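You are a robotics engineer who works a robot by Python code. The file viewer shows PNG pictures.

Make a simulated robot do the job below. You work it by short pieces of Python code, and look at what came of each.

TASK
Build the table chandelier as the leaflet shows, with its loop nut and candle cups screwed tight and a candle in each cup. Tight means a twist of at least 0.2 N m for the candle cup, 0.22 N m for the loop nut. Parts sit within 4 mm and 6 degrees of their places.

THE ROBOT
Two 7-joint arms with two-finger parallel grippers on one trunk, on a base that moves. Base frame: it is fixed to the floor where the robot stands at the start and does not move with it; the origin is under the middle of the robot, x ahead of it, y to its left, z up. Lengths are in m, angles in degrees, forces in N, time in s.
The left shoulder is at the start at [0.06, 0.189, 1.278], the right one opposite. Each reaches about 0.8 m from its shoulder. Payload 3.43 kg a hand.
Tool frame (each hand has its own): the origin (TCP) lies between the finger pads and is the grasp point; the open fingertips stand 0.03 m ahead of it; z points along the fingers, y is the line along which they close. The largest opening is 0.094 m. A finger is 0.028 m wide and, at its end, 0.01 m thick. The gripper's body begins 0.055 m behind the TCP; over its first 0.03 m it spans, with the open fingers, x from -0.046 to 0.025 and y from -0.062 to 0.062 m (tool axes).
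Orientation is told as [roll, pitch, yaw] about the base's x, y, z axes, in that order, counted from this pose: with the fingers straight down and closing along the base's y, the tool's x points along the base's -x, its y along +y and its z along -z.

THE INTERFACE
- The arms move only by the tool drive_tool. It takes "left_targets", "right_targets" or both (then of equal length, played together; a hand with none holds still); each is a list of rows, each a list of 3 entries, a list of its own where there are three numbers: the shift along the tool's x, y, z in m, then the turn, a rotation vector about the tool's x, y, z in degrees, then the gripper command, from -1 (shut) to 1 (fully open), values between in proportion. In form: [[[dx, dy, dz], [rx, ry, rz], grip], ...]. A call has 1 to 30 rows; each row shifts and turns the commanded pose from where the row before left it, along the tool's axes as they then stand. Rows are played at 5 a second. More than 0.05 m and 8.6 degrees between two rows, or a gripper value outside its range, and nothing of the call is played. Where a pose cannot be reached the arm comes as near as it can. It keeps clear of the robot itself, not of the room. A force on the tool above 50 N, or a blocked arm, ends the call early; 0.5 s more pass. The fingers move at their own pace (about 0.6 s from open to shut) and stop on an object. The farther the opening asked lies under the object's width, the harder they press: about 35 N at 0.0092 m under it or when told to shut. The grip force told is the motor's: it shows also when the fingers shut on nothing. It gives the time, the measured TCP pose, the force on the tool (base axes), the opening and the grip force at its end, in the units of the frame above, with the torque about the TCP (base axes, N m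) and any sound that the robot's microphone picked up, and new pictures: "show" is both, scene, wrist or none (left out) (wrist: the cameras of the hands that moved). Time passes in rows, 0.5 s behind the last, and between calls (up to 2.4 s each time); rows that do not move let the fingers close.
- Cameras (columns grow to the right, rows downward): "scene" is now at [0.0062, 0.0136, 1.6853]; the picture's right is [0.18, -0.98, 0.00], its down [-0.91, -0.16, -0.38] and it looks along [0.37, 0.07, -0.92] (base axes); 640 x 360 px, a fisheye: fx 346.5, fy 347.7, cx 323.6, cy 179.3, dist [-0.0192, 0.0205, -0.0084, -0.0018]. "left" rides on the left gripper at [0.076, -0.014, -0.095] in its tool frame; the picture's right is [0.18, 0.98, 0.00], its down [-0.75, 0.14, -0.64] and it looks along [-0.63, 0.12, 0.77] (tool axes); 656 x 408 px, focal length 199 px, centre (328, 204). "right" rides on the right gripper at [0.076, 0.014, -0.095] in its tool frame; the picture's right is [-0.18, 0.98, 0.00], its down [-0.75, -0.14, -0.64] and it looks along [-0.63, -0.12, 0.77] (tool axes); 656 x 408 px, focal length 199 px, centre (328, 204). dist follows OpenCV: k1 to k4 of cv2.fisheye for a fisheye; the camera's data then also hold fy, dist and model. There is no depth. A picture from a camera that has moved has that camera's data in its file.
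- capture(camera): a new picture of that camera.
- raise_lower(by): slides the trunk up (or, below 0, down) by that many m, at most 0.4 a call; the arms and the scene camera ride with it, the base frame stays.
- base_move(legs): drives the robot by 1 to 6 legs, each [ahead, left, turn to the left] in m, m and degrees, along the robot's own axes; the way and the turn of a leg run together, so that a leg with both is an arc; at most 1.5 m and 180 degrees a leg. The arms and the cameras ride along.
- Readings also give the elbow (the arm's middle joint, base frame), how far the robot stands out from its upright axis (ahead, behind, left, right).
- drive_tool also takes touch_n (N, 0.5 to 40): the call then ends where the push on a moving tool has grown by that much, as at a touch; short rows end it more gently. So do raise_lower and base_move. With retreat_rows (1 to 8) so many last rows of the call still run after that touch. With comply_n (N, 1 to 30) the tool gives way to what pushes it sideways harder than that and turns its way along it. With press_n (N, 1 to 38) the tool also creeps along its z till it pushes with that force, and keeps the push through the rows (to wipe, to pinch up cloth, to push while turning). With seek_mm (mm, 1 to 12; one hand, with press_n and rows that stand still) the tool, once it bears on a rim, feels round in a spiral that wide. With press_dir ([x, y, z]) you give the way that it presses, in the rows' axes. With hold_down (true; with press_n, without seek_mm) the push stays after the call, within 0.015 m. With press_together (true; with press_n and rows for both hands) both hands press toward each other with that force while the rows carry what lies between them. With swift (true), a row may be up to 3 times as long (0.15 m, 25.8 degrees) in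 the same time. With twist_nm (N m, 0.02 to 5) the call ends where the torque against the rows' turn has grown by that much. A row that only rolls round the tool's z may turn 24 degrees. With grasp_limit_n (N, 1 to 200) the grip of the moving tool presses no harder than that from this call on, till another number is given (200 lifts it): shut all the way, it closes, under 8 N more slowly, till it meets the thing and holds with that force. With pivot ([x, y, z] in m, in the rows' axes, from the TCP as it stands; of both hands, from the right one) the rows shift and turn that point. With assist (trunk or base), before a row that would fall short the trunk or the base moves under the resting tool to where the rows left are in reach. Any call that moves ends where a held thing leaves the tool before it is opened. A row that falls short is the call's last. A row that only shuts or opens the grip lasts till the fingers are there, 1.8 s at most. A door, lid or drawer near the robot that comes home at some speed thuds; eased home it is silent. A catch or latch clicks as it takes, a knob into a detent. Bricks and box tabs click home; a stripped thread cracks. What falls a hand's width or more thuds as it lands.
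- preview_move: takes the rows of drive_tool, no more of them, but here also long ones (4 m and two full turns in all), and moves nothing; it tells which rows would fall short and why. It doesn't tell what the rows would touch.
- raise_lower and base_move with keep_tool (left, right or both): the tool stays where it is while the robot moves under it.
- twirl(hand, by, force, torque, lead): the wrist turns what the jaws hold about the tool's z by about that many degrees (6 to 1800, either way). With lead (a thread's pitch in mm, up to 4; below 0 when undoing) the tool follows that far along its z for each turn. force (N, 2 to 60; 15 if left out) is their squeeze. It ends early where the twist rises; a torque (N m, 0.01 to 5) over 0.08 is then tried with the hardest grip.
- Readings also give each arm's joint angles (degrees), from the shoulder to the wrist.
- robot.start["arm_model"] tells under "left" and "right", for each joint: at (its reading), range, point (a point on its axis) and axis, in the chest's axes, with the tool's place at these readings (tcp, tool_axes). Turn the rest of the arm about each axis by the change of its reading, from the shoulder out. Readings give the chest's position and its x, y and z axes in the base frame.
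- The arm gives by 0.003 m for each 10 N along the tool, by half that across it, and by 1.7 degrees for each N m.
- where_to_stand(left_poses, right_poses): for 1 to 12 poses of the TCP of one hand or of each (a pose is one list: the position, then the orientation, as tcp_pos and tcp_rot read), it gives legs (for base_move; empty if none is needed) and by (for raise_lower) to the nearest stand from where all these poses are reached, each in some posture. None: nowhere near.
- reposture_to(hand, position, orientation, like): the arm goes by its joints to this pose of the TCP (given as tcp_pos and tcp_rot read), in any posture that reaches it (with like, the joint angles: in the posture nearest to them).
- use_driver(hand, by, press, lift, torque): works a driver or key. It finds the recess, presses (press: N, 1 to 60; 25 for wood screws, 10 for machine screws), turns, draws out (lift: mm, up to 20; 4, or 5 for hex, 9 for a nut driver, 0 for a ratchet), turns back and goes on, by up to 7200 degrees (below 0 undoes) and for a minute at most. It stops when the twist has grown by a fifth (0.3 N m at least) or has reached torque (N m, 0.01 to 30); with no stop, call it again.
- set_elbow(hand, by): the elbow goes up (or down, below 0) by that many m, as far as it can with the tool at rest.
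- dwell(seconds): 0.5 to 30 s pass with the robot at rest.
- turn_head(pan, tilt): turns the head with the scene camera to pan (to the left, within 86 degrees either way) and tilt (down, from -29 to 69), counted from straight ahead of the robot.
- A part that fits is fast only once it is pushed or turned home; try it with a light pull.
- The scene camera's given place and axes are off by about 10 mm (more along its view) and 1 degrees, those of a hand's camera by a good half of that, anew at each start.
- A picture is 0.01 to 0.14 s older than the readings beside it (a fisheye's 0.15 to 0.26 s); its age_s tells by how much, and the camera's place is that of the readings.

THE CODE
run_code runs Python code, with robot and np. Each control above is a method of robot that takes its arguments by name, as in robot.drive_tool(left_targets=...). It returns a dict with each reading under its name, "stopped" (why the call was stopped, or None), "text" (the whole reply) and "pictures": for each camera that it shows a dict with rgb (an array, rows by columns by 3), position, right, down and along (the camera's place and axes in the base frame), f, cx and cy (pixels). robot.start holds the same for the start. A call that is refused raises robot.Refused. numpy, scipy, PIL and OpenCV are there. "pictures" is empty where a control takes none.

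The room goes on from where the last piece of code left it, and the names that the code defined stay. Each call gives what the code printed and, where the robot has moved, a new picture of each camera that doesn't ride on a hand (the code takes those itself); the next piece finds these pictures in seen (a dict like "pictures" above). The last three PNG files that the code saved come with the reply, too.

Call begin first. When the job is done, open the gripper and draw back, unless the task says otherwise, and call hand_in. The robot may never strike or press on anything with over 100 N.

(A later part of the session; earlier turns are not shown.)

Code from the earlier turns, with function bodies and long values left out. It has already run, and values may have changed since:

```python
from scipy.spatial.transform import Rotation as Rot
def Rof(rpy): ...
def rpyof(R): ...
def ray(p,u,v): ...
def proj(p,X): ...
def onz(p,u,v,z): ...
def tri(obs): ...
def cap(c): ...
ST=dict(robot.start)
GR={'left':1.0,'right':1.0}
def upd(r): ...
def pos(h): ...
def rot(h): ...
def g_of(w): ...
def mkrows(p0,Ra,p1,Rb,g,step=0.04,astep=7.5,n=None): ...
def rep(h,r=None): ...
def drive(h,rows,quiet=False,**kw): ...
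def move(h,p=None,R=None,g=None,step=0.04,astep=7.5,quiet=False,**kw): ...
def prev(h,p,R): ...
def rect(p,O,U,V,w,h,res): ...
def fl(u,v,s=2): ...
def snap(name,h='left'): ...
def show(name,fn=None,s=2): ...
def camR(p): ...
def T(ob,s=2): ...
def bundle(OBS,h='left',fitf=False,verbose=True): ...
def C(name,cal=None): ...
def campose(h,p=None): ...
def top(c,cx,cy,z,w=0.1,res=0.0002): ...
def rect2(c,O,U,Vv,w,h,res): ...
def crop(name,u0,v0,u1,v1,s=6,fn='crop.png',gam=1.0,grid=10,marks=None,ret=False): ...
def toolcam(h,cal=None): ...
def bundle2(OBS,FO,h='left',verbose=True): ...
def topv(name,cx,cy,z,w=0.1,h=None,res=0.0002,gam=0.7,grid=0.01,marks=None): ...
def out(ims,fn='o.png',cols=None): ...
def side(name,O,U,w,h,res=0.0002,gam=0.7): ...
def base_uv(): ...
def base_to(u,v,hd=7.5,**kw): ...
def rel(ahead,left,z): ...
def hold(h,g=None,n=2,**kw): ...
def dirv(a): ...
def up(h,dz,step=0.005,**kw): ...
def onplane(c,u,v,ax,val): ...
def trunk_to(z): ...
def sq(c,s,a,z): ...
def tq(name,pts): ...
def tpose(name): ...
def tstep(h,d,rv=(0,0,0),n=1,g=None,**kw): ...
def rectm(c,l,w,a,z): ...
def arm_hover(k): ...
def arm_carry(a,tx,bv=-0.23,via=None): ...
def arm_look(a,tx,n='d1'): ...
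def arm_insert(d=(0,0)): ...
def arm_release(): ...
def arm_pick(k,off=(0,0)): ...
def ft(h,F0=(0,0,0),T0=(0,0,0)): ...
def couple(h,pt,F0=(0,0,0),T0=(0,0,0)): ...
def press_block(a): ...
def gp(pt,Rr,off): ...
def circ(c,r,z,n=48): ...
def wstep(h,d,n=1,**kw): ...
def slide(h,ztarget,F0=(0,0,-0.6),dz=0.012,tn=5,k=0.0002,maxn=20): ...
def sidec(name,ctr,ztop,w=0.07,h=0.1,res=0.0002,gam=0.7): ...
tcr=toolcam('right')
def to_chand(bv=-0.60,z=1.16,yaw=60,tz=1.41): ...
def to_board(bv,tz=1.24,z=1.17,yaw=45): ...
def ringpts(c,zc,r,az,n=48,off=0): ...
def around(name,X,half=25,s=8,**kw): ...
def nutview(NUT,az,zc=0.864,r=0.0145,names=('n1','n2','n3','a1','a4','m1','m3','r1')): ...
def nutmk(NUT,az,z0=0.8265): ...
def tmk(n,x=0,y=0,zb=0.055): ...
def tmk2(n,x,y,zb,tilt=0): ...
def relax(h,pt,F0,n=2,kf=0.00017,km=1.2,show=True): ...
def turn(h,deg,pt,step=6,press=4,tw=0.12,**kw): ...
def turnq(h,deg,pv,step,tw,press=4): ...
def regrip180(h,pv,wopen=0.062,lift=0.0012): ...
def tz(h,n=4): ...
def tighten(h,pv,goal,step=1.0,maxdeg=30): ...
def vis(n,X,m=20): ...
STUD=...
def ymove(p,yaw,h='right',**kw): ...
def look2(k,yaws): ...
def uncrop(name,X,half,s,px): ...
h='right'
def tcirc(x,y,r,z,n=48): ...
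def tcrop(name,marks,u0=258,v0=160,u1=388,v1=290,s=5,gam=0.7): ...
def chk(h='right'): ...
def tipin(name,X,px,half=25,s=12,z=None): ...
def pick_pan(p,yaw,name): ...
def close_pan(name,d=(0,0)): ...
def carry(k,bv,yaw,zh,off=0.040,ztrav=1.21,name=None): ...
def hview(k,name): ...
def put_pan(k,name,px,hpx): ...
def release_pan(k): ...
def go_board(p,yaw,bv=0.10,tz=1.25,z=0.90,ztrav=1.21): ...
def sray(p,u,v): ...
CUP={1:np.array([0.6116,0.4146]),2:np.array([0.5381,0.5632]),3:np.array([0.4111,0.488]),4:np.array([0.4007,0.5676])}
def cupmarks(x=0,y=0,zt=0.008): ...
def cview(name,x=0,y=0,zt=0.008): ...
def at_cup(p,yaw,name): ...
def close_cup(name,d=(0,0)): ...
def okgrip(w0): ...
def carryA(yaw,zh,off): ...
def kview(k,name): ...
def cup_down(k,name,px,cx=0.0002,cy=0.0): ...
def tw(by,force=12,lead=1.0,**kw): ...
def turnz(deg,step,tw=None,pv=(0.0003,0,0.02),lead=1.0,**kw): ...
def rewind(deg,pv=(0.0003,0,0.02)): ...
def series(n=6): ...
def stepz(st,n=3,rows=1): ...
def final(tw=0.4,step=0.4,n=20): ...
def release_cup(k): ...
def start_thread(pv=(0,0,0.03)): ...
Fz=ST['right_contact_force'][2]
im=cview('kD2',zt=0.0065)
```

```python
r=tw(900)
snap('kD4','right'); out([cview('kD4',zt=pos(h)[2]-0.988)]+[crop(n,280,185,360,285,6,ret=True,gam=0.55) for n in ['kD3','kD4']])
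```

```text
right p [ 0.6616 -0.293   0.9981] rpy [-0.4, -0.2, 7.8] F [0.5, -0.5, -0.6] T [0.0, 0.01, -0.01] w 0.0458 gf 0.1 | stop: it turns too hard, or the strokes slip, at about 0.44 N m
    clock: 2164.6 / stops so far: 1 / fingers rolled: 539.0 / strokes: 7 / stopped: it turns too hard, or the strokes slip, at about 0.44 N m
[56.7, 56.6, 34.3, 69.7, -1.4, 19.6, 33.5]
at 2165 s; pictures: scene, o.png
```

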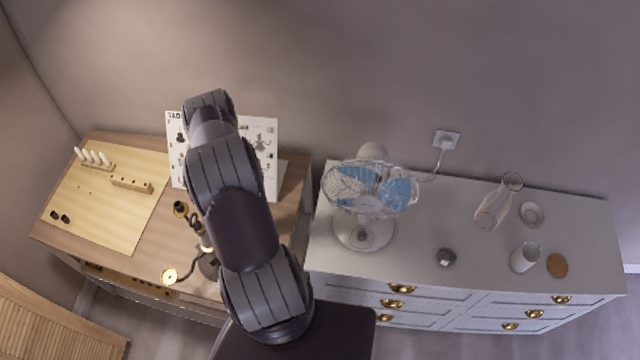

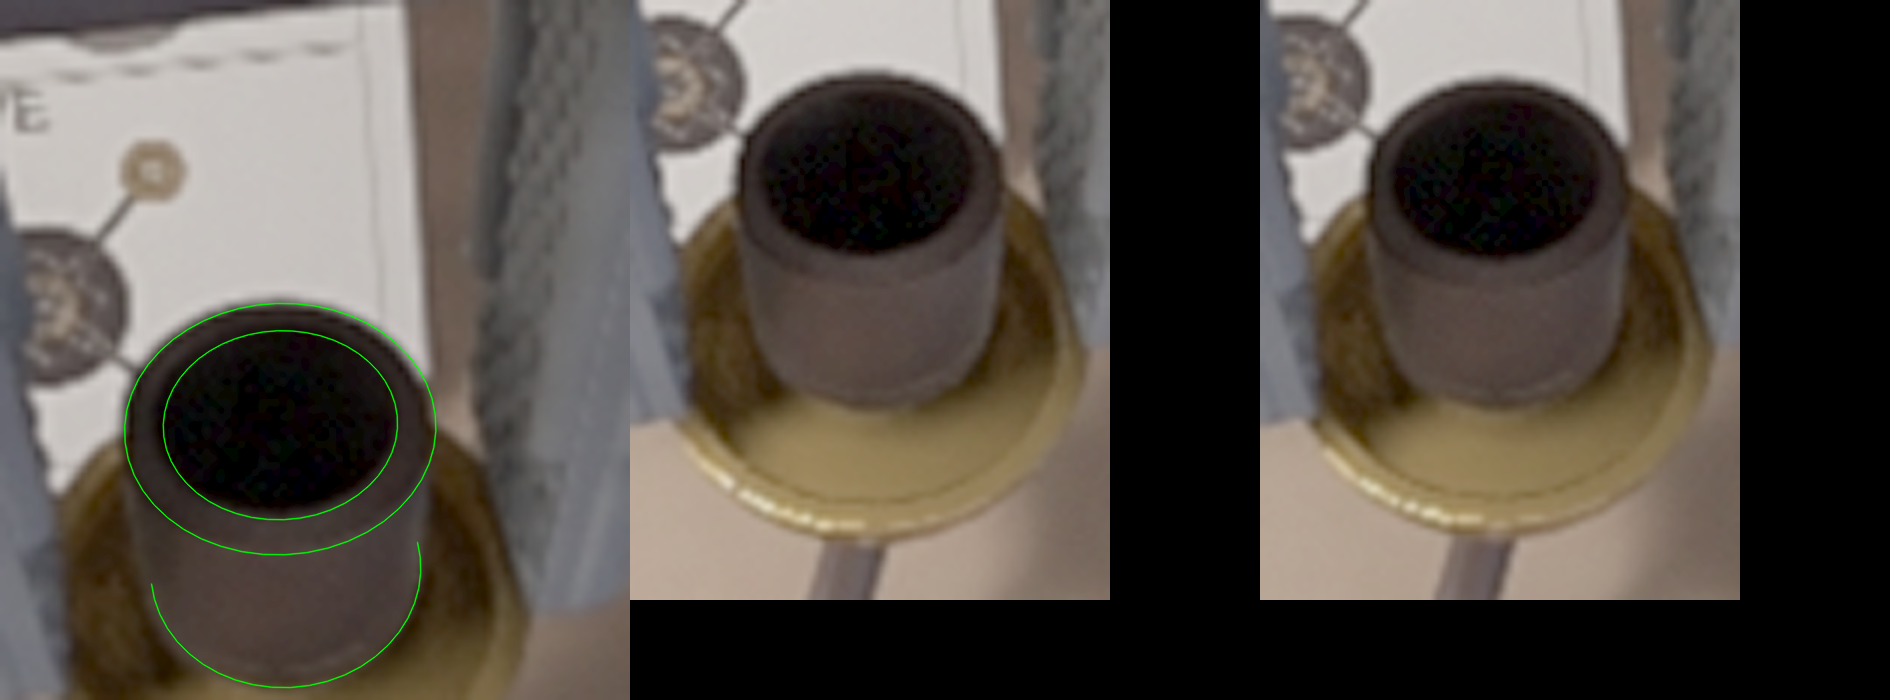

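```python
def confirm():
    hold(h,g_of(0.034),2,quiet=True); hold(h,-1,6,quiet=True,grasp_limit_n=200); hold(h,n=3,quiet=True); rep(h)
    final(0.35); stepz(1.0); stepz(1.0)
confirm()
```

```text
right p [ 0.6619 -0.293   0.9979] rpy [-0.5, 0.0, 7.9] F [-0.2, 0.6, 1.1] T [-0.01, 0.01, -0.02] w 0.0281 gf 35.1 | stop: None
from T 0.01 turned 4.5 stopped in row 14 (right hand): the torque grew by the amount asked; the commanded pose is now the measured one 0.0281 [0.04, -0.03, -0.01] [-1.1, -0.5, -0.7] 
  1.0 yaw 3.0->2.4  T 0.44 [0.19, 0.13, 0.09] 0.0281 
  1.0 yaw 2.0->1.6  T 0.33 [0.21, 0.14, 0.15] 0.0281
at 2179 s; pictures: scene
```

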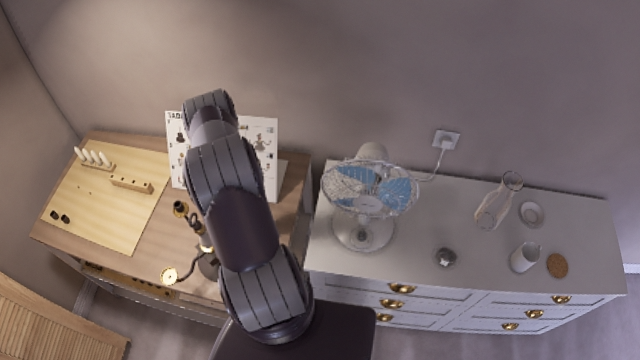

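```python
def gripw():
    hold(h,g_of(0.034),3,quiet=True); hold(h,-1,5,quiet=True); hold(h,n=2,quiet=True)
    return ST['right_tcp_rot'][2],ST['right_grip_width'],ST['right_ft_torque'][2]
res=[]
hold(h,g_of(0.036),3,quiet=True); tstep(h,[0,0,0],[0,0,6],quiet=True)
for i in range(9):
    res.append(gripw()); print(res[-1])
    hold(h,g_of(0.036),3,quiet=True); tstep(h,[0,0,0],[0,0,-3],quiet=True)
```

```text
(-4.7, 0.0287, -0.03)
(-1.6, 0.0288, 0.0)
(1.4, 0.0284, -0.01)
(4.3, 0.0284, 0.03)
(7.3, 0.0289, 0.0)
(10.4, 0.0291, 0.03)
(13.3, 0.0292, 0.02)
(16.4, 0.0293, -0.06)
(19.4, 0.0293, -0.02)
at 2221 s; pictures: scene
```

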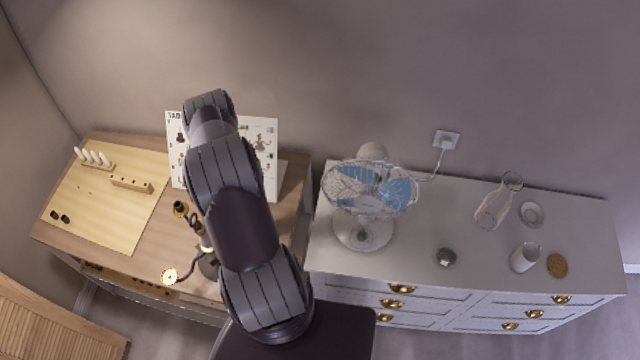

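```python
def toyaw(y):
    d=(ST['right_tcp_rot'][2]-y+180)%360-180
    tstep(h,[0,0,0],[0,0,d],n=int(abs(d)//7)+1,quiet=True)
def scan(ys):
    res=[]
    for y in ys:
        hold(h,g_of(0.036),3,quiet=True); toyaw(y); res.append(gripw())
    print(res); return res
toyaw(2.8); print(gripw())
for i in range(4): stepz(3.0,n=2,rows=15)
print(series(10))
res=scan([-13,-11,-9,-7,-5,-3,-1,1,3,5])
```

```text
(2.7, 0.0282, 0.01)
  3.0 yaw 0.7->0.3  T 0.26 [0.22, 0.21] 0.0282 
  3.0 yaw -2.7->-2.9  T 0.35 [0.21, 0.08] 0.0282 
  3.0 yaw -5.5->-5.8  T 0.33 [0.17, 0.15] 0.0282 
  3.0 yaw -8.4->-8.8  T 0.29 [0.17, 0.18] 0.0282 
[0.11, 0.11, 0.1, 0.07, 0.11, 0.11, 0.1, 0.05, 0.08, 0.06]
[(-13.0, 0.0288, -0.02), (-11.3, 0.0287, 0.06), (-9.0, 0.0285, -0.03), (-7.0, 0.0287, -0.03), (-5.1, 0.0284, 0.02), (-3.0, 0.0288, -0.05), (-0.9, 0.0288, 0.02), (1.1, 0.029, 0.02), (2.7, 0.0291, -0.06), (5.1, 0.0291, 0.04)]
at 2291 s; pictures: scene
```

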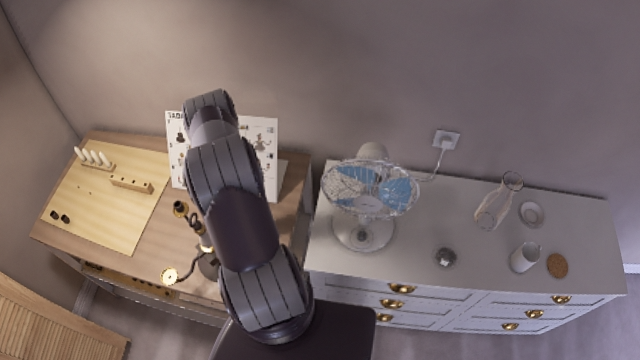

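```python
hold(h,g_of(0.036),3,quiet=True); toyaw(-7.5); print(gripw())
stepz(1.2,n=4)
ims=release_cup('D')
p=CUP[3]; go_board(p,45,bv=0.05,z=0.92)
snap('k3a','right')
out(ims+[topv('k3a',p[0],p[1],0.862,0.08,res=0.00016,marks=[circ(p,0.0146,0.862)])])
print(ST['right_joint angles'])
```

```text
(-7.7, 0.0284, 0.0)
  1.2 yaw -8.2->-8.6  T 0.31 [0.16, 0.11, 0.13, 0.12] 0.0284 
[ 0.6609 -0.2941  1.2096] [56.8, 25.5, 28.6, 87.1, -0.4, 39.3, 49.2]
[-0.2, 0.0, 45.1] [56.8, 25.5, 28.6, 87.3, -0.4, 38.6, -4.9]
base [ 0.0844  0.0432 97.6   ] None chest z 1.3963
right p [0.4093 0.4881 0.9178] rpy [0.0, 0.0, 44.6] F [-0.1, 0.6, -0.4] T [0.0, 0.0, -0.01] w 0.0513 gf 0.0 | stop: None
    right joints allow a turn about the tool's z of: [150.0, -190.0] / stops so far: 1
[30.9, 40.1, 38.5, 83.4, -0.1, 18.0, 21.8]
at 2318 s; pictures: scene, o.png
```

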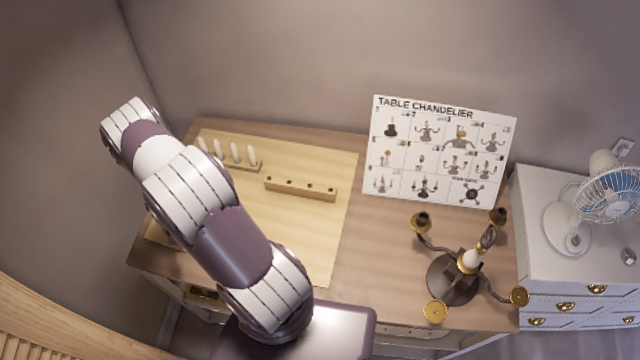

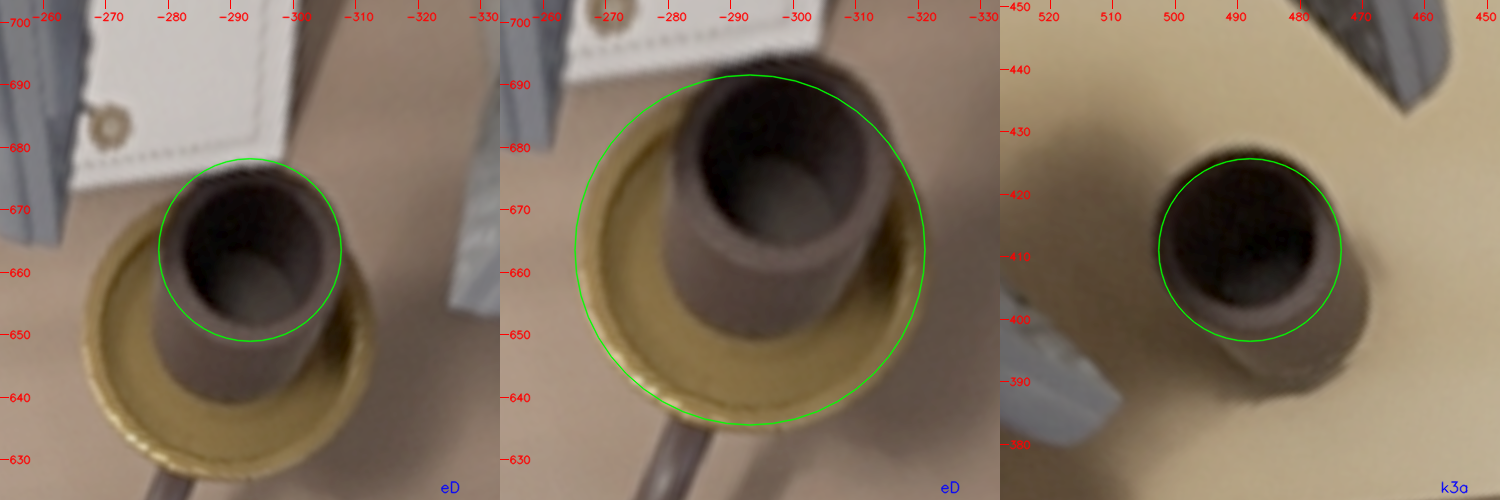

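```python
STUD['D']=np.array([0.6627,-0.2937])
out([at_cup(np.array([0.4119,0.4886]),45,'k3')])
```

```text
right p [0.4127 0.488  0.8698] rpy [0.1, 0.1, 45.0] F [0.4, -0.4, 0.6] T [0.01, 0.0, -0.03] w 0.0496 gf 0.1 | stop: None
at 2322 s; pictures: scene, o.png
```

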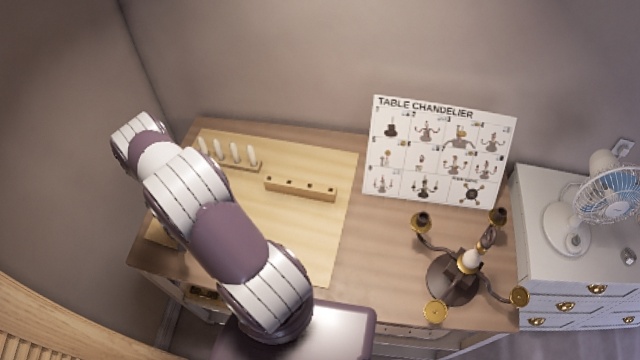

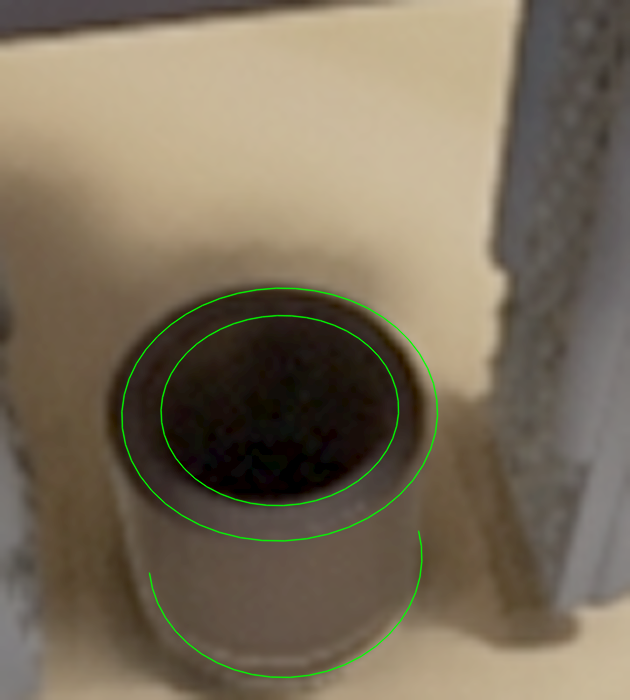

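```python
out([close_cup('k3',(-0.0001,0.0012))])
```

```text
right p [0.4125 0.4891 0.8702] rpy [0.1, 0.2, 45.0] F [0.0, 0.0, 1.0] T [0.01, -0.02, 0.01] w 0.0289 gf 34.8 | stop: None
right p [0.4117 0.4897 0.8827] rpy [0.1, 0.1, 45.0] F [0.4, 0.0, -1.1] T [0.0, -0.02, 0.01] w 0.0289 gf 34.7 | stop: None
grip 0.0289 35.6 [0.4114 0.4905 0.9143] [0.1, 0.2, 45.0]
at 2330 s; pictures: scene, o.png
```

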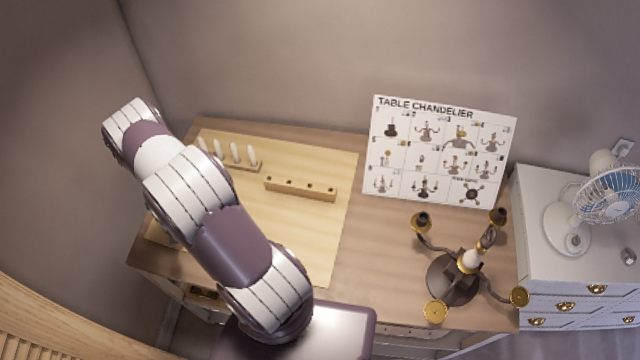

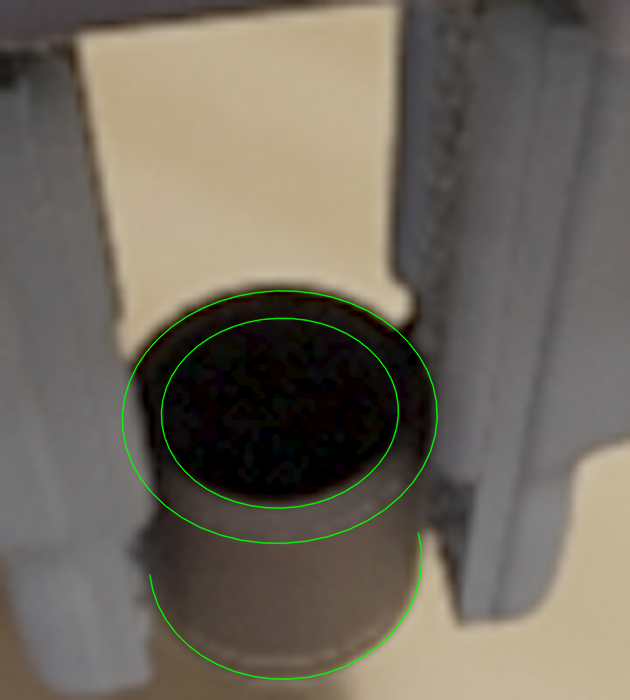

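```python
carry('B',-0.68,-124,1.008,off=0.026,ztrav=1.22); kview('B','kB')
```

```text
grip 0.0289 34.7 [0.4101 0.4888 1.0291] [0.1, 0.1, 45.0]
grip 0.0289 34.6 [0.4323 0.4119 1.2207] [0.1, 0.0, 45.1]
base [ 0.076  -0.6831 97.2   ] None chest z 1.3999
grip 0.0289 35.4 [ 0.5229 -0.3116  1.2215] [0.1, 0.1, 44.8]
grip 0.0289 35.0 [ 0.3622 -0.1845  1.0462] [-0.1, 0.3, -123.7]
right p [ 0.3656 -0.186   1.01  ] rpy [0.2, 0.1, -124.2] F [1.1, -0.2, -0.4] T [0.0, 0.02, 0.04] w 0.0289 gf 35.1 | stop: None
    right joints allow a turn about the tool's z of: [320.0, -20.0] / stops so far: 1
[9.8, 52.5, 37.0, 73.2, -0.3, 17.2, -148.3] [0.361, -0.2991, 1.4618] [0.1654, -0.6669, 1.3996]
at 2351 s; pictures: scene, o.png
```

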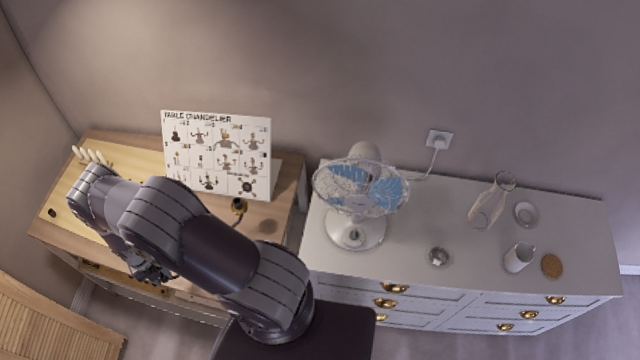

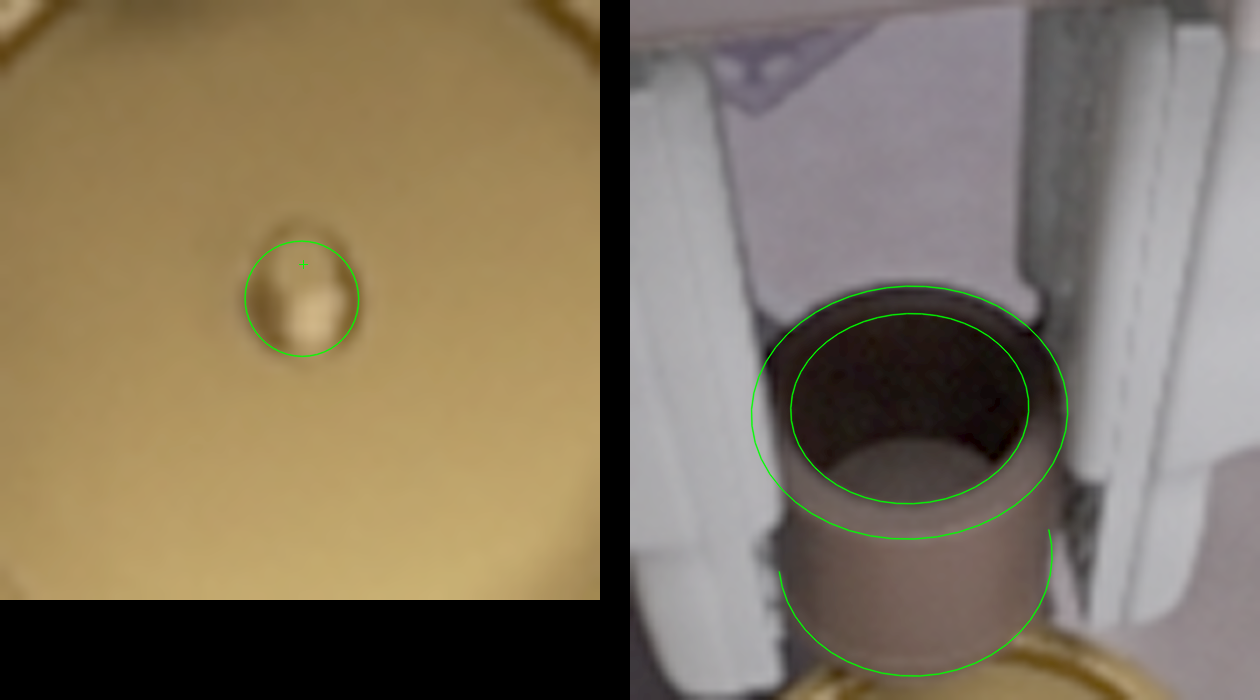

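```python
print('cup floor, far edge',onplane(tcr,280+(910-630+.5)/7,155+437.5/7,0,-0.011))
F0=cup_down('B','kB',(303,266),cx=0.0)
print(ST['right_joint angles'])
```

```text
cup floor, far edge [-0.011  -0.0013  0.0283]
tip world [ 0.3785 -0.1632  0.9585] tool [ 0.0269 -0.0024  0.0518]
F0 [-0.3 -0.2 -1.6] [ 0.379  -0.1614  1.0112]
stopped True
right p [ 0.3797 -0.1617  0.9994] rpy [0.2, 0.2, -124.2] F [0.5, 1.4, -1.4] T [0.0, -0.04, 0.02] w 0.0289 gf 34.6 | stop: None
[11.4, 58.2, 33.6, 66.9, -0.4, 21.2, -149.9]
at 2358 s; pictures: scene
```

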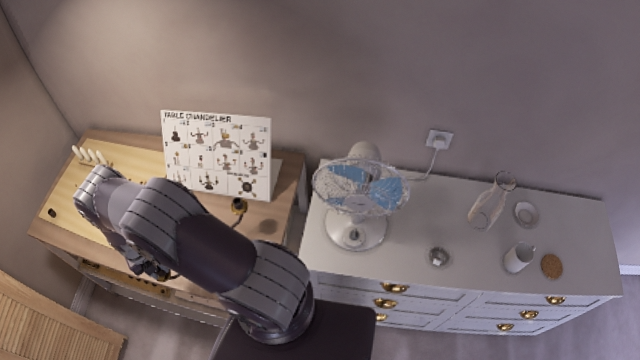

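```python
start_thread((0,0,0.03))
up(h,0.0008,0.0012,quiet=True); hold(h,n=6,quiet=True); print('pull',pos(h),ST['right_contact_force'],ST['right_ft_torque'])
Fz=ST['right_contact_force'][2]
up(h,-0.0009,0.0012,quiet=True); hold(h,n=4,quiet=True); print('back',pos(h),ST['right_contact_force'],ST['right_ft_torque'])
```

```text
turn [ 0.3784 -0.162   0.9987] [0.1, 0.1, 85.9] 0.0289 35.1  []   tool F [-0.5  1.5 -1.4] T [-0.01  0.    0.01]
[11.6, 58.5, 33.5, 66.3, 0.3, 21.8, -0.8]
turn [ 0.3793 -0.1615  0.9986] [0.2, 0.0, -64.2] 0.0289 34.9  []   tool F [0.2 1.1 0.4] T [-0.    0.14  0.  ]
[11.4, 58.3, 33.7, 66.7, -0.4, 21.2, 150.1]
   tool F [ 0.6 -0.3  0.2] T [ 0.    0.13 -0.02]
pull [ 0.3796 -0.1613  0.9988] [-1.7, -0.1, -1.1] [0.22, 0.15, -0.03]
pull [ 0.3796 -0.1612  0.999 ] [-0.2, 0.1, -3.2] [0.27, 0.12, -0.04]
back [ 0.3796 -0.1611  0.9988] [-0.4, -0.4, -1.2] [0.24, 0.1, -0.01]
at 2373 s; pictures: scene
```

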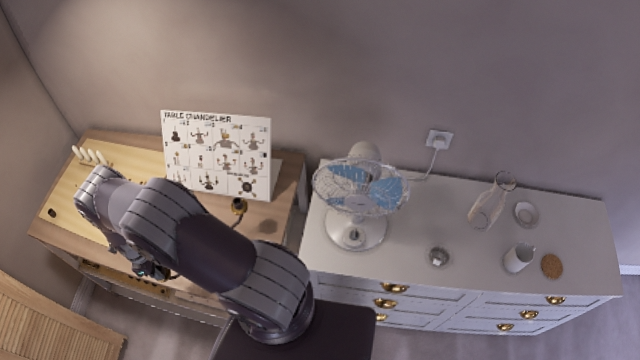

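```python
assert Fz<-2.0
rewind(120,pv=(0,0,0.03))
snap('kB2','right'); im=cview('kB2',zt=0.0075)
r=tw(720)
snap('kB3','right'); out([im,cview('kB3',zt=0.0075)])
```

```text
rewound [ 0.3798 -0.1626  0.9988] [-0.3, 0.1, 55.7] [11.4, 58.7, 33.1, 66.7, -0.7, 21.7, 30.5]
right p [ 0.381  -0.1612  0.9991] rpy [-0.6, 0.5, 55.0] F [0.7, -0.1, 0.0] T [-0.03, -0.02, 0.04] w 0.0459 gf 0.1 | stop: None
    clock: 2425.4 / stops so far: 1 / fingers rolled: 720.0 / strokes: 6
[11.5, 59.1, 32.5, 66.5, -0.6, 22.6, 31.0]
at 2426 s; pictures: scene, o.png
```

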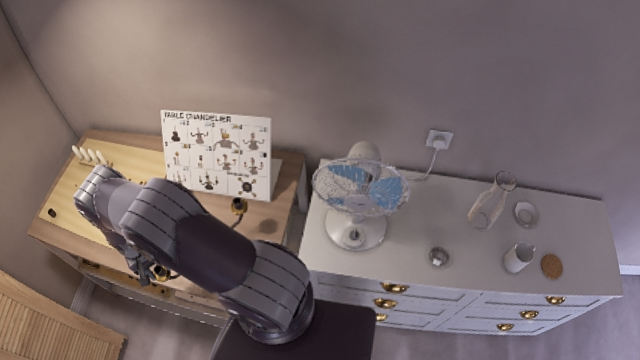

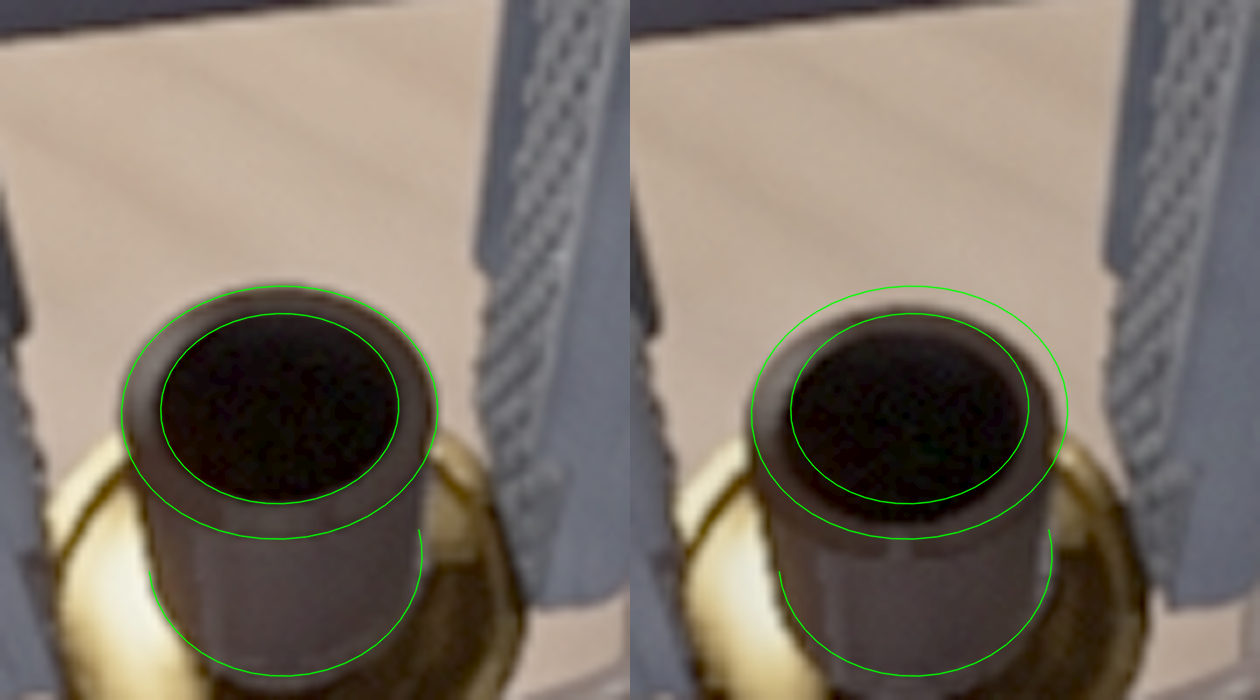

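```python
def straighten(d=(0,0,0)):
    R1=Rof([0,0,ST['right_tcp_rot'][2]]); rv=np.degrees(Rot.from_matrix(rot(h).T@R1).as_rotvec())
    drive(h,[[[float(x) for x in d],[float(x) for x in rv],GR[h]]],pivot=[0,0,0.015],quiet=True); rep(h)
straighten((0.0004,0.0007,0.002))
r=tw(900)
snap('kB4','right'); out([cview('kB4',zt=pos(h)[2]-0.988)]+[crop(n,280,185,360,285,6,ret=True,gam=0.55) for n in ['kB3','kB4']])
```

```text
right p [ 0.3786 -0.1608  0.9968] rpy [-0.1, -0.1, 55.0] F [-0.1, 0.7, -0.1] T [-0.01, 0.04, 0.02] w 0.0459 gf 0.0 | stop: None
right p [ 0.3811 -0.1591  0.9987] rpy [-0.2, 0.1, 58.2] F [-0.7, 0.1, 0.0] T [0.0, -0.01, -0.02] w 0.0452 gf 0.1 | stop: it turns too hard, or the strokes slip, at about 0.34 N m
    clock: 2495.1 / stops so far: 1 / fingers rolled: 596.0 / strokes: 9 / stopped: it turns too hard, or the strokes slip, at about 0.34 N m
[11.7, 59.1, 32.7, 66.1, -0.5, 22.3, 27.5]
at 2496 s; pictures: scene, o.png
```

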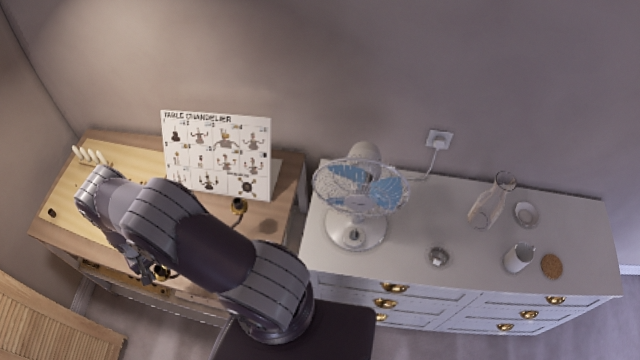

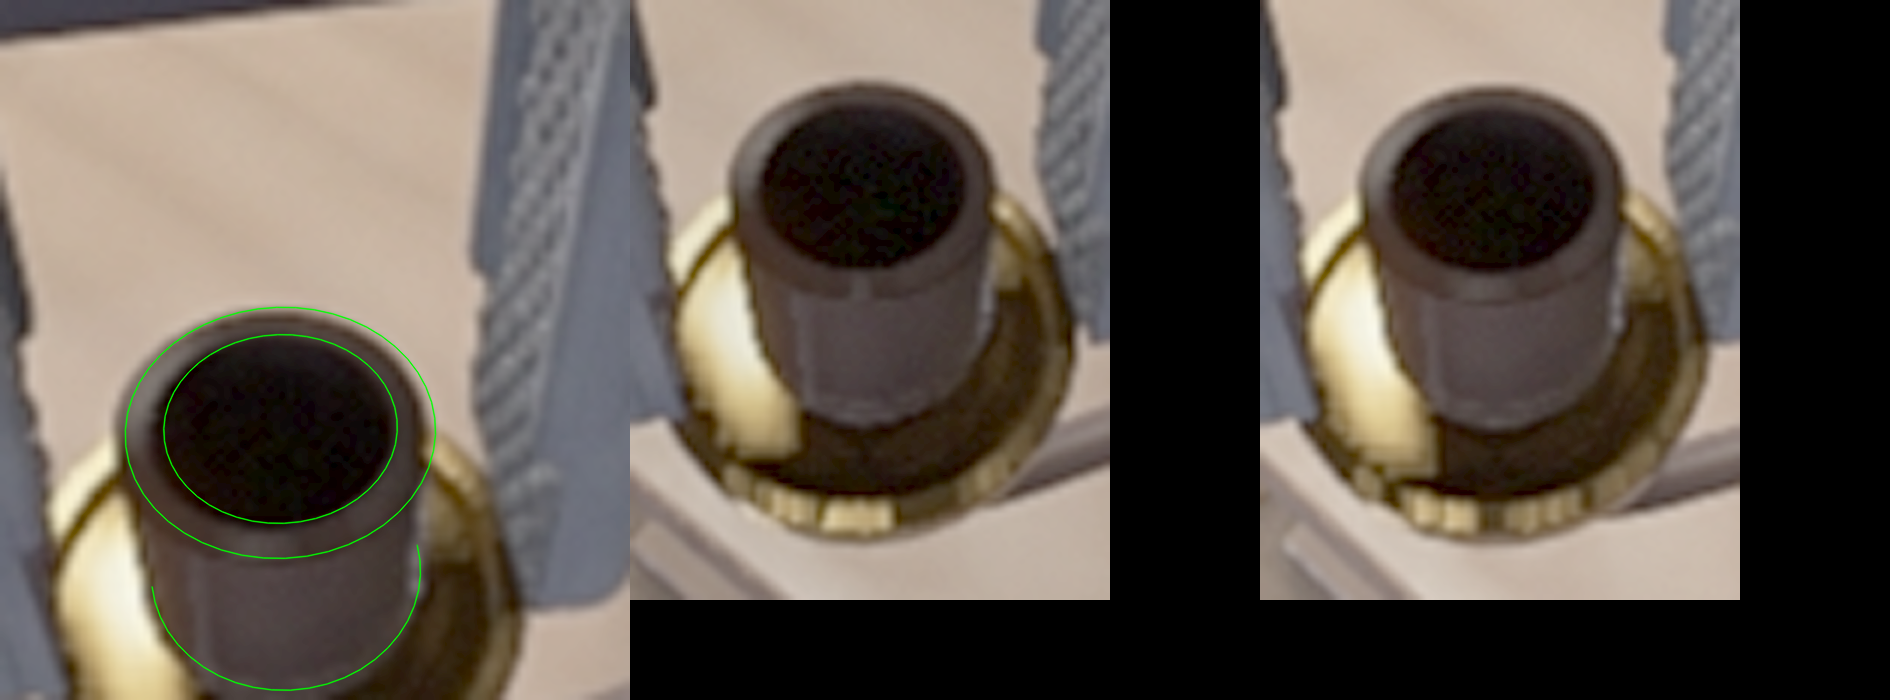

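```python
straighten((0.0003,0.0008,0.002))
confirm()
```

```text
right p [ 0.3817 -0.1597  0.9953] rpy [0.0, -0.3, 58.2] F [0.3, -0.2, -0.2] T [0.01, -0.01, 0.01] w 0.0452 gf 0.0 | stop: None
right p [ 0.3802 -0.1593  0.9963] rpy [-0.1, -0.3, 58.1] F [1.0, -0.9, 1.2] T [0.0, 0.02, -0.02] w 0.0287 gf 35.1 | stop: None
from T -0.03 turned 3.6 stopped in row 11 (right hand): the torque grew by the amount asked; the commanded pose is now the measured one 0.0286 [0.06, 0.02, 0.0] [0.4, 0.6, 0.2] 
  1.0 yaw 54.0->53.7  T 0.29 [0.16, 0.12, 0.12] 0.0286 
  1.0 yaw 53.2->52.8  T 0.35 [0.13, 0.11, 0.08] 0.0286
at 2509 s; pictures: scene
```

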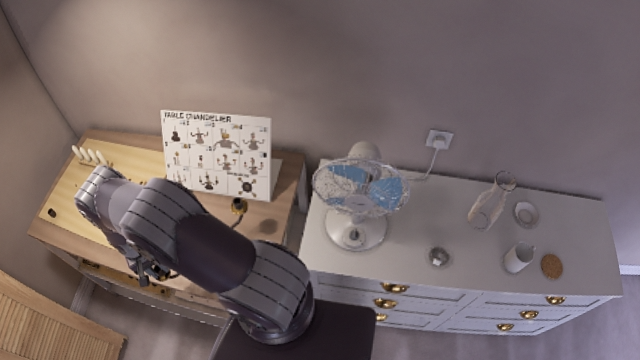

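```python
for i in range(4):
    v=series(8); print(ST['clock'],np.round(np.mean(v),3),ST['right_tcp_rot'],ST['right_contact_force'])
    upd(robot.dwell(seconds=8))
```

```text
2513.1 0.088 [0.1, -0.2, 52.7] [1.4, 0.4, -1.1]
2525.2 0.079 [0.1, -0.2, 52.7] [0.8, 0.9, 0.4]
2537.2 0.052 [0.1, -0.2, 52.7] [0.9, 0.3, -0.4]
2549.3 0.035 [0.1, -0.2, 52.7] [0.3, 0.0, 0.2]
at 2557 s; pictures: scene
```

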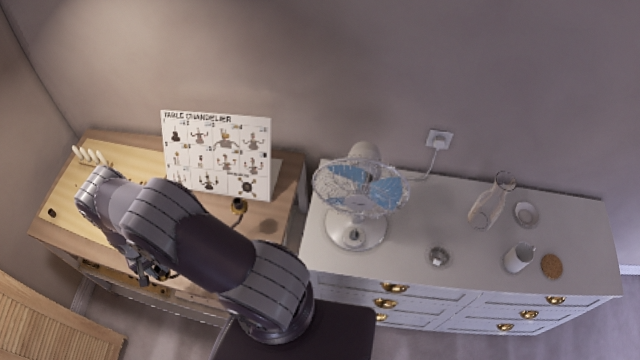

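```python
stepz(4.0,n=2,rows=10)
ims=release_cup('B')
p=CUP[4]; go_board(p,45,bv=0.10,z=0.92)
snap('k4a','right')
out(ims+[topv('k4a',p[0],p[1],0.862,0.08,res=0.00016,marks=[circ(p,0.0146,0.862)])])
print(ST['right_joint angles'])
```

```text
4.0 yaw 49.5->49.0  T 0.38 [0.22, 0.16] 0.0286 
[ 0.3808 -0.1606  1.2092] [11.6, 27.6, 28.3, 84.2, -0.4, 39.7, 37.2]
[-0.1, 0.2, 45.5] [11.8, 27.9, 28.2, 84.0, 0.3, 40.0, 39.5]
base [ 0.0935  0.1058 96.7   ] None chest z 1.4001
right p [0.4017 0.5672 0.9219] rpy [0.0, 0.0, 44.9] F [-0.3, 0.5, 0.6] T [0.01, -0.01, 0.03] w 0.0525 gf 0.1 | stop: None
    right joints allow a turn about the tool's z of: [140.0, -190.0] / stops so far: 1
[27.3, 41.1, 37.7, 80.4, 0.0, 20.7, 24.4]
at 2580 s; pictures: scene, o.png
```

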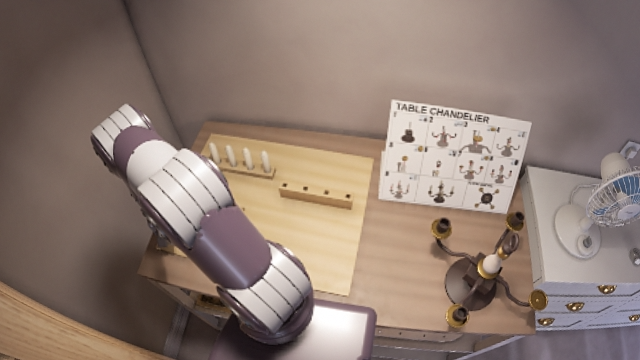

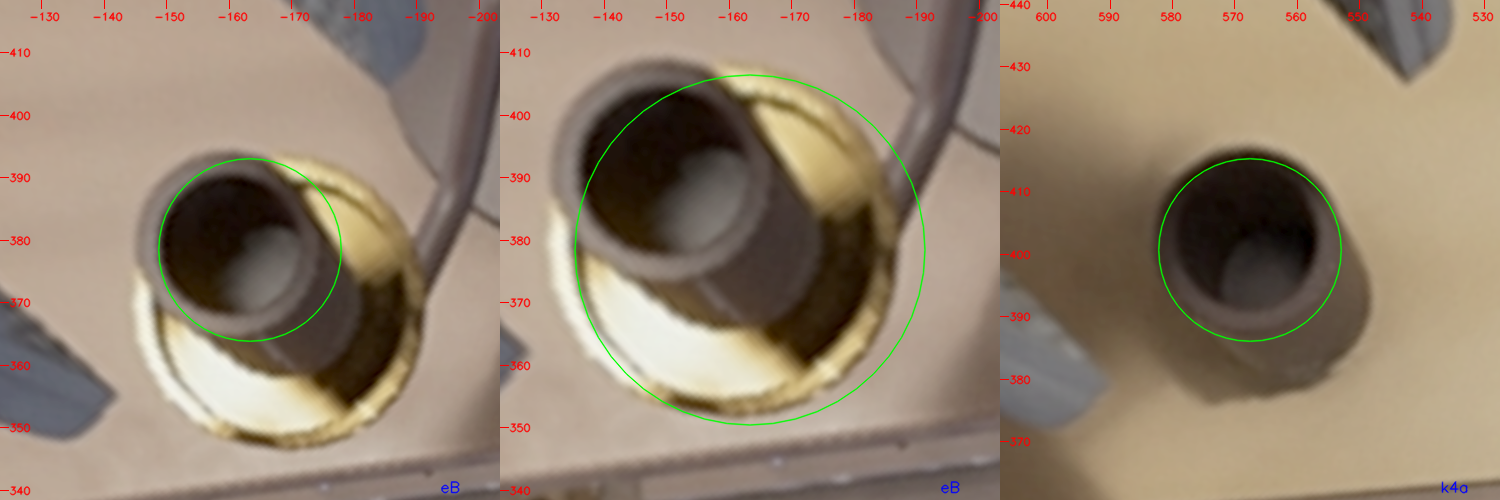

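```python
STUD['B']=np.array([0.3797,-0.1594])
out([at_cup(np.array([0.4015,0.5680]),45,'k4')])
```

```text
right p [0.4005 0.5694 0.8699] rpy [0.0, 0.0, 45.1] F [0.2, -0.6, -0.1] T [0.0, -0.01, 0.0] w 0.0507 gf 0.0 | stop: None
at 2585 s; pictures: scene, o.png
```

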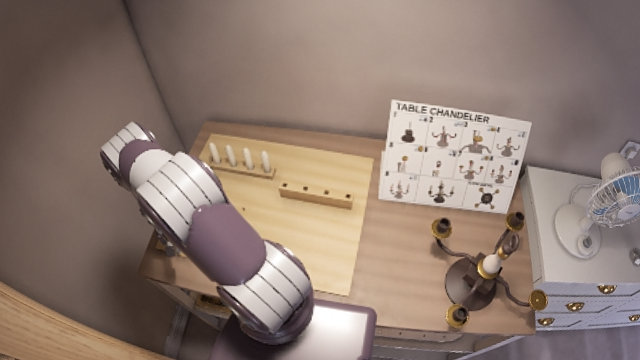

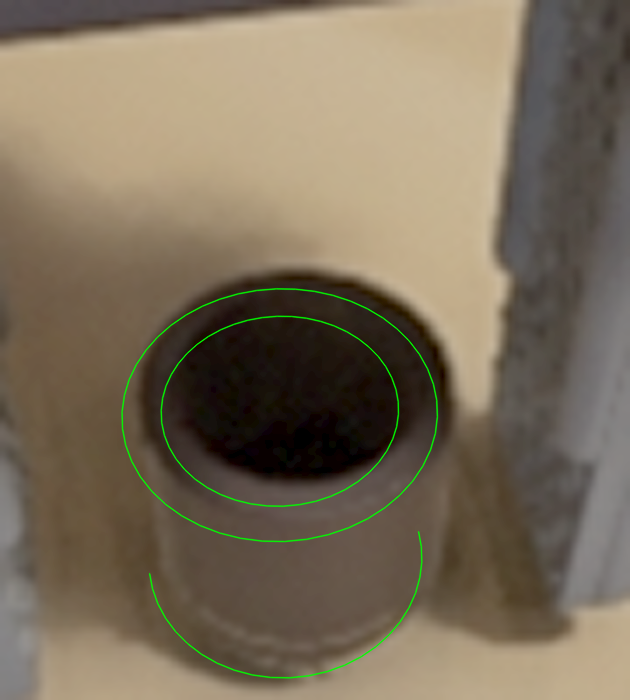

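```python
tstep(h,[-0.0021,-0.0017,0]); snap('k4c','right'); out([cview('k4c',zt=0.0075)])
```

```text
right p [0.4045 0.5706 0.8699] rpy [0.0, 0.0, 45.1] F [0.0, -0.4, -0.1] T [-0.03, -0.01, -0.03] w 0.0507 gf 0.1 | stop: None
    right joints allow a turn about the tool's z of: [150.0, -190.0] / stops so far: 1
at 2586 s; pictures: scene, o.png
```

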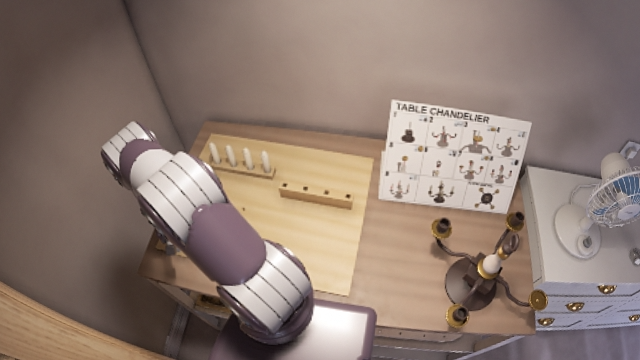

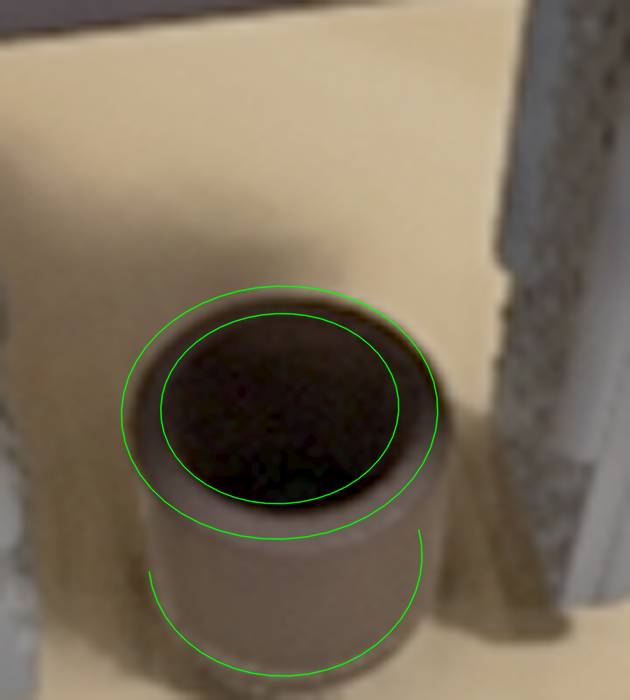

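```python
out([close_cup('k4',(0.0007,-0.0007))])
```

```text
right p [0.4047 0.5688 0.8689] rpy [-0.1, 0.0, 45.1] F [-0.3, 0.6, 0.4] T [0.01, 0.02, -0.02] w 0.0294 gf 35.7 | stop: None
right p [0.4044 0.5672 0.8844] rpy [-0.1, 0.0, 45.1] F [-0.9, 0.7, -1.3] T [0.04, 0.01, 0.0] w 0.0294 gf 34.8 | stop: None
grip 0.0294 34.8 [0.4045 0.5682 0.9135] [-0.1, 0.0, 45.1]
at 2593 s; pictures: scene, o.png
```

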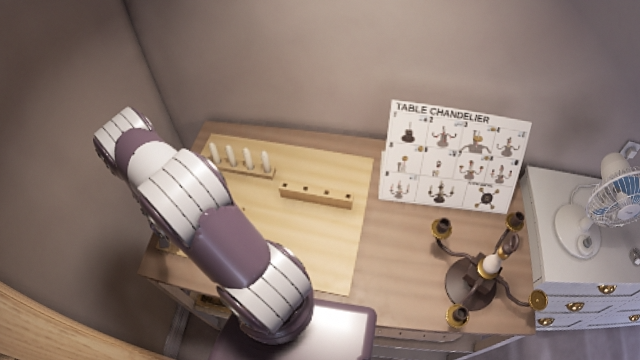

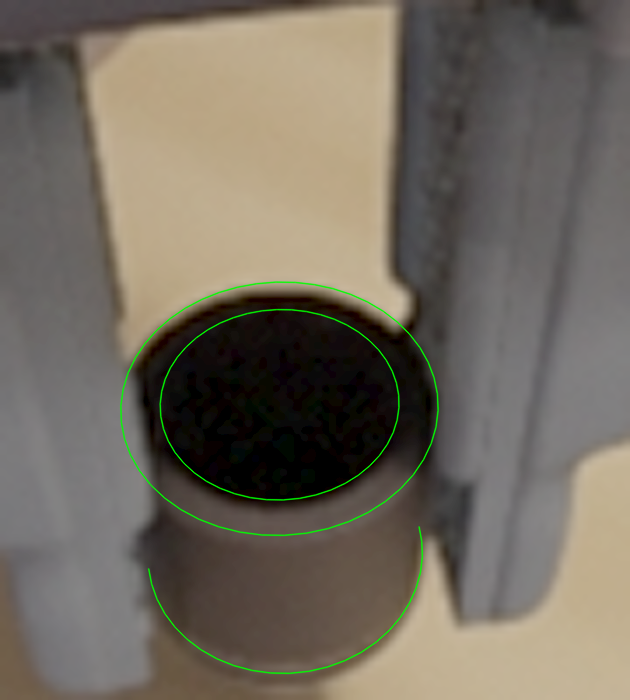

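```python
w0=ST['right_grip_width']
up(h,1.03-pos(h)[2],0.02,quiet=True); okgrip(w0); trunk_to(1.40)
move(h,rel(0.31,-0.40,1.22),[0,0,45],step=0.03,quiet=True); okgrip(w0)
r=base_to(0.086,-0.77,97.5); okgrip(w0)
r=upd(robot.turn_head(pan=-86,tilt=69)); a=r['pictures']['scene']['rgb']
r=upd(robot.turn_head(pan=86,tilt=60)); b=r['pictures']['scene']['rgb']
r=upd(robot.turn_head(pan=-80,tilt=55))
out([a,b])
```

```text
grip 0.0294 35.0 [0.4039 0.5667 1.0299] [-0.1, 0.0, 45.1]
grip 0.0294 34.9 [0.4411 0.47   1.2224] [0.0, 0.0, 45.1]
base [ 0.0847 -0.7596 96.4   ] None chest z 1.3989
grip 0.0294 35.0 [ 0.5456 -0.3862  1.223 ] [0.3, -0.1, 45.4]
at 2612 s; pictures: scene, o.png
```

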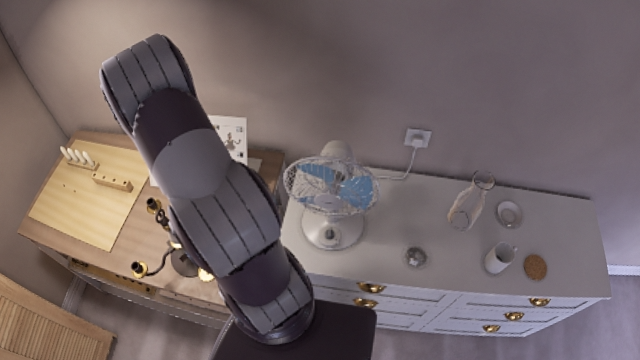

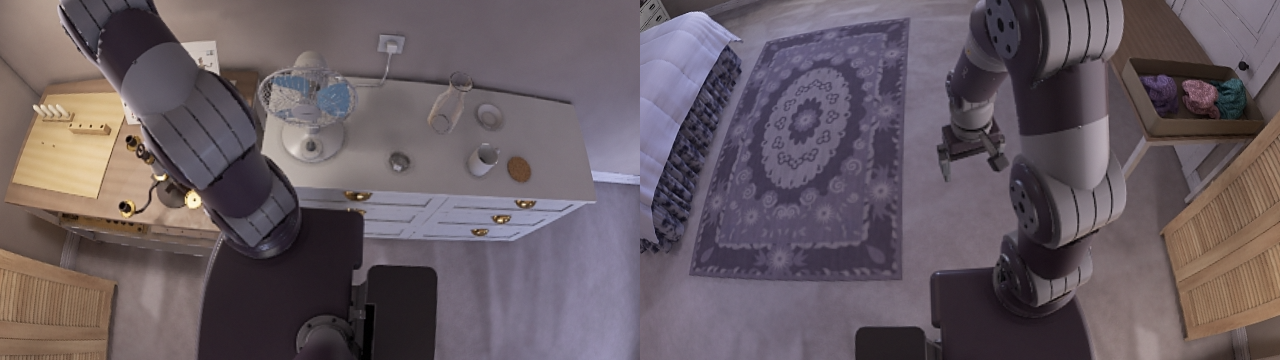

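```python
carry('C',-0.875,-132,1.008,off=0.026,ztrav=1.22); kview('C','kC')
```

```text
grip 0.0294 35.1 [ 0.5456 -0.3864  1.223 ] [0.3, -0.1, 45.4]
grip 0.0294 34.7 [ 0.5442 -0.3897  1.2173] [-0.2, 0.4, 44.8]
base [ 0.0887 -0.8764 97.6   ] None chest z 1.3965
grip 0.0294 34.8 [ 0.5547 -0.4977  1.2191] [-0.3, 0.2, 45.8]
grip 0.0294 35.5 [ 0.4374 -0.3884  1.0471] [-0.3, 0.2, -132.1]
right p [ 0.4395 -0.389   1.0091] rpy [-0.3, -0.3, -132.1] F [-0.3, -0.2, -0.4] T [0.01, 0.04, 0.02] w 0.0294 gf 34.2 | stop: None
    right joints allow a turn about the tool's z of: [320.0, -20.0] / stops so far: 1
[16.7, 50.6, 38.7, 75.5, 1.5, 15.2, -148.4] [0.4242, -0.4921, 1.4663] [0.2015, -0.8553, 1.3975]
at 2626 s; pictures: scene, o.png
```

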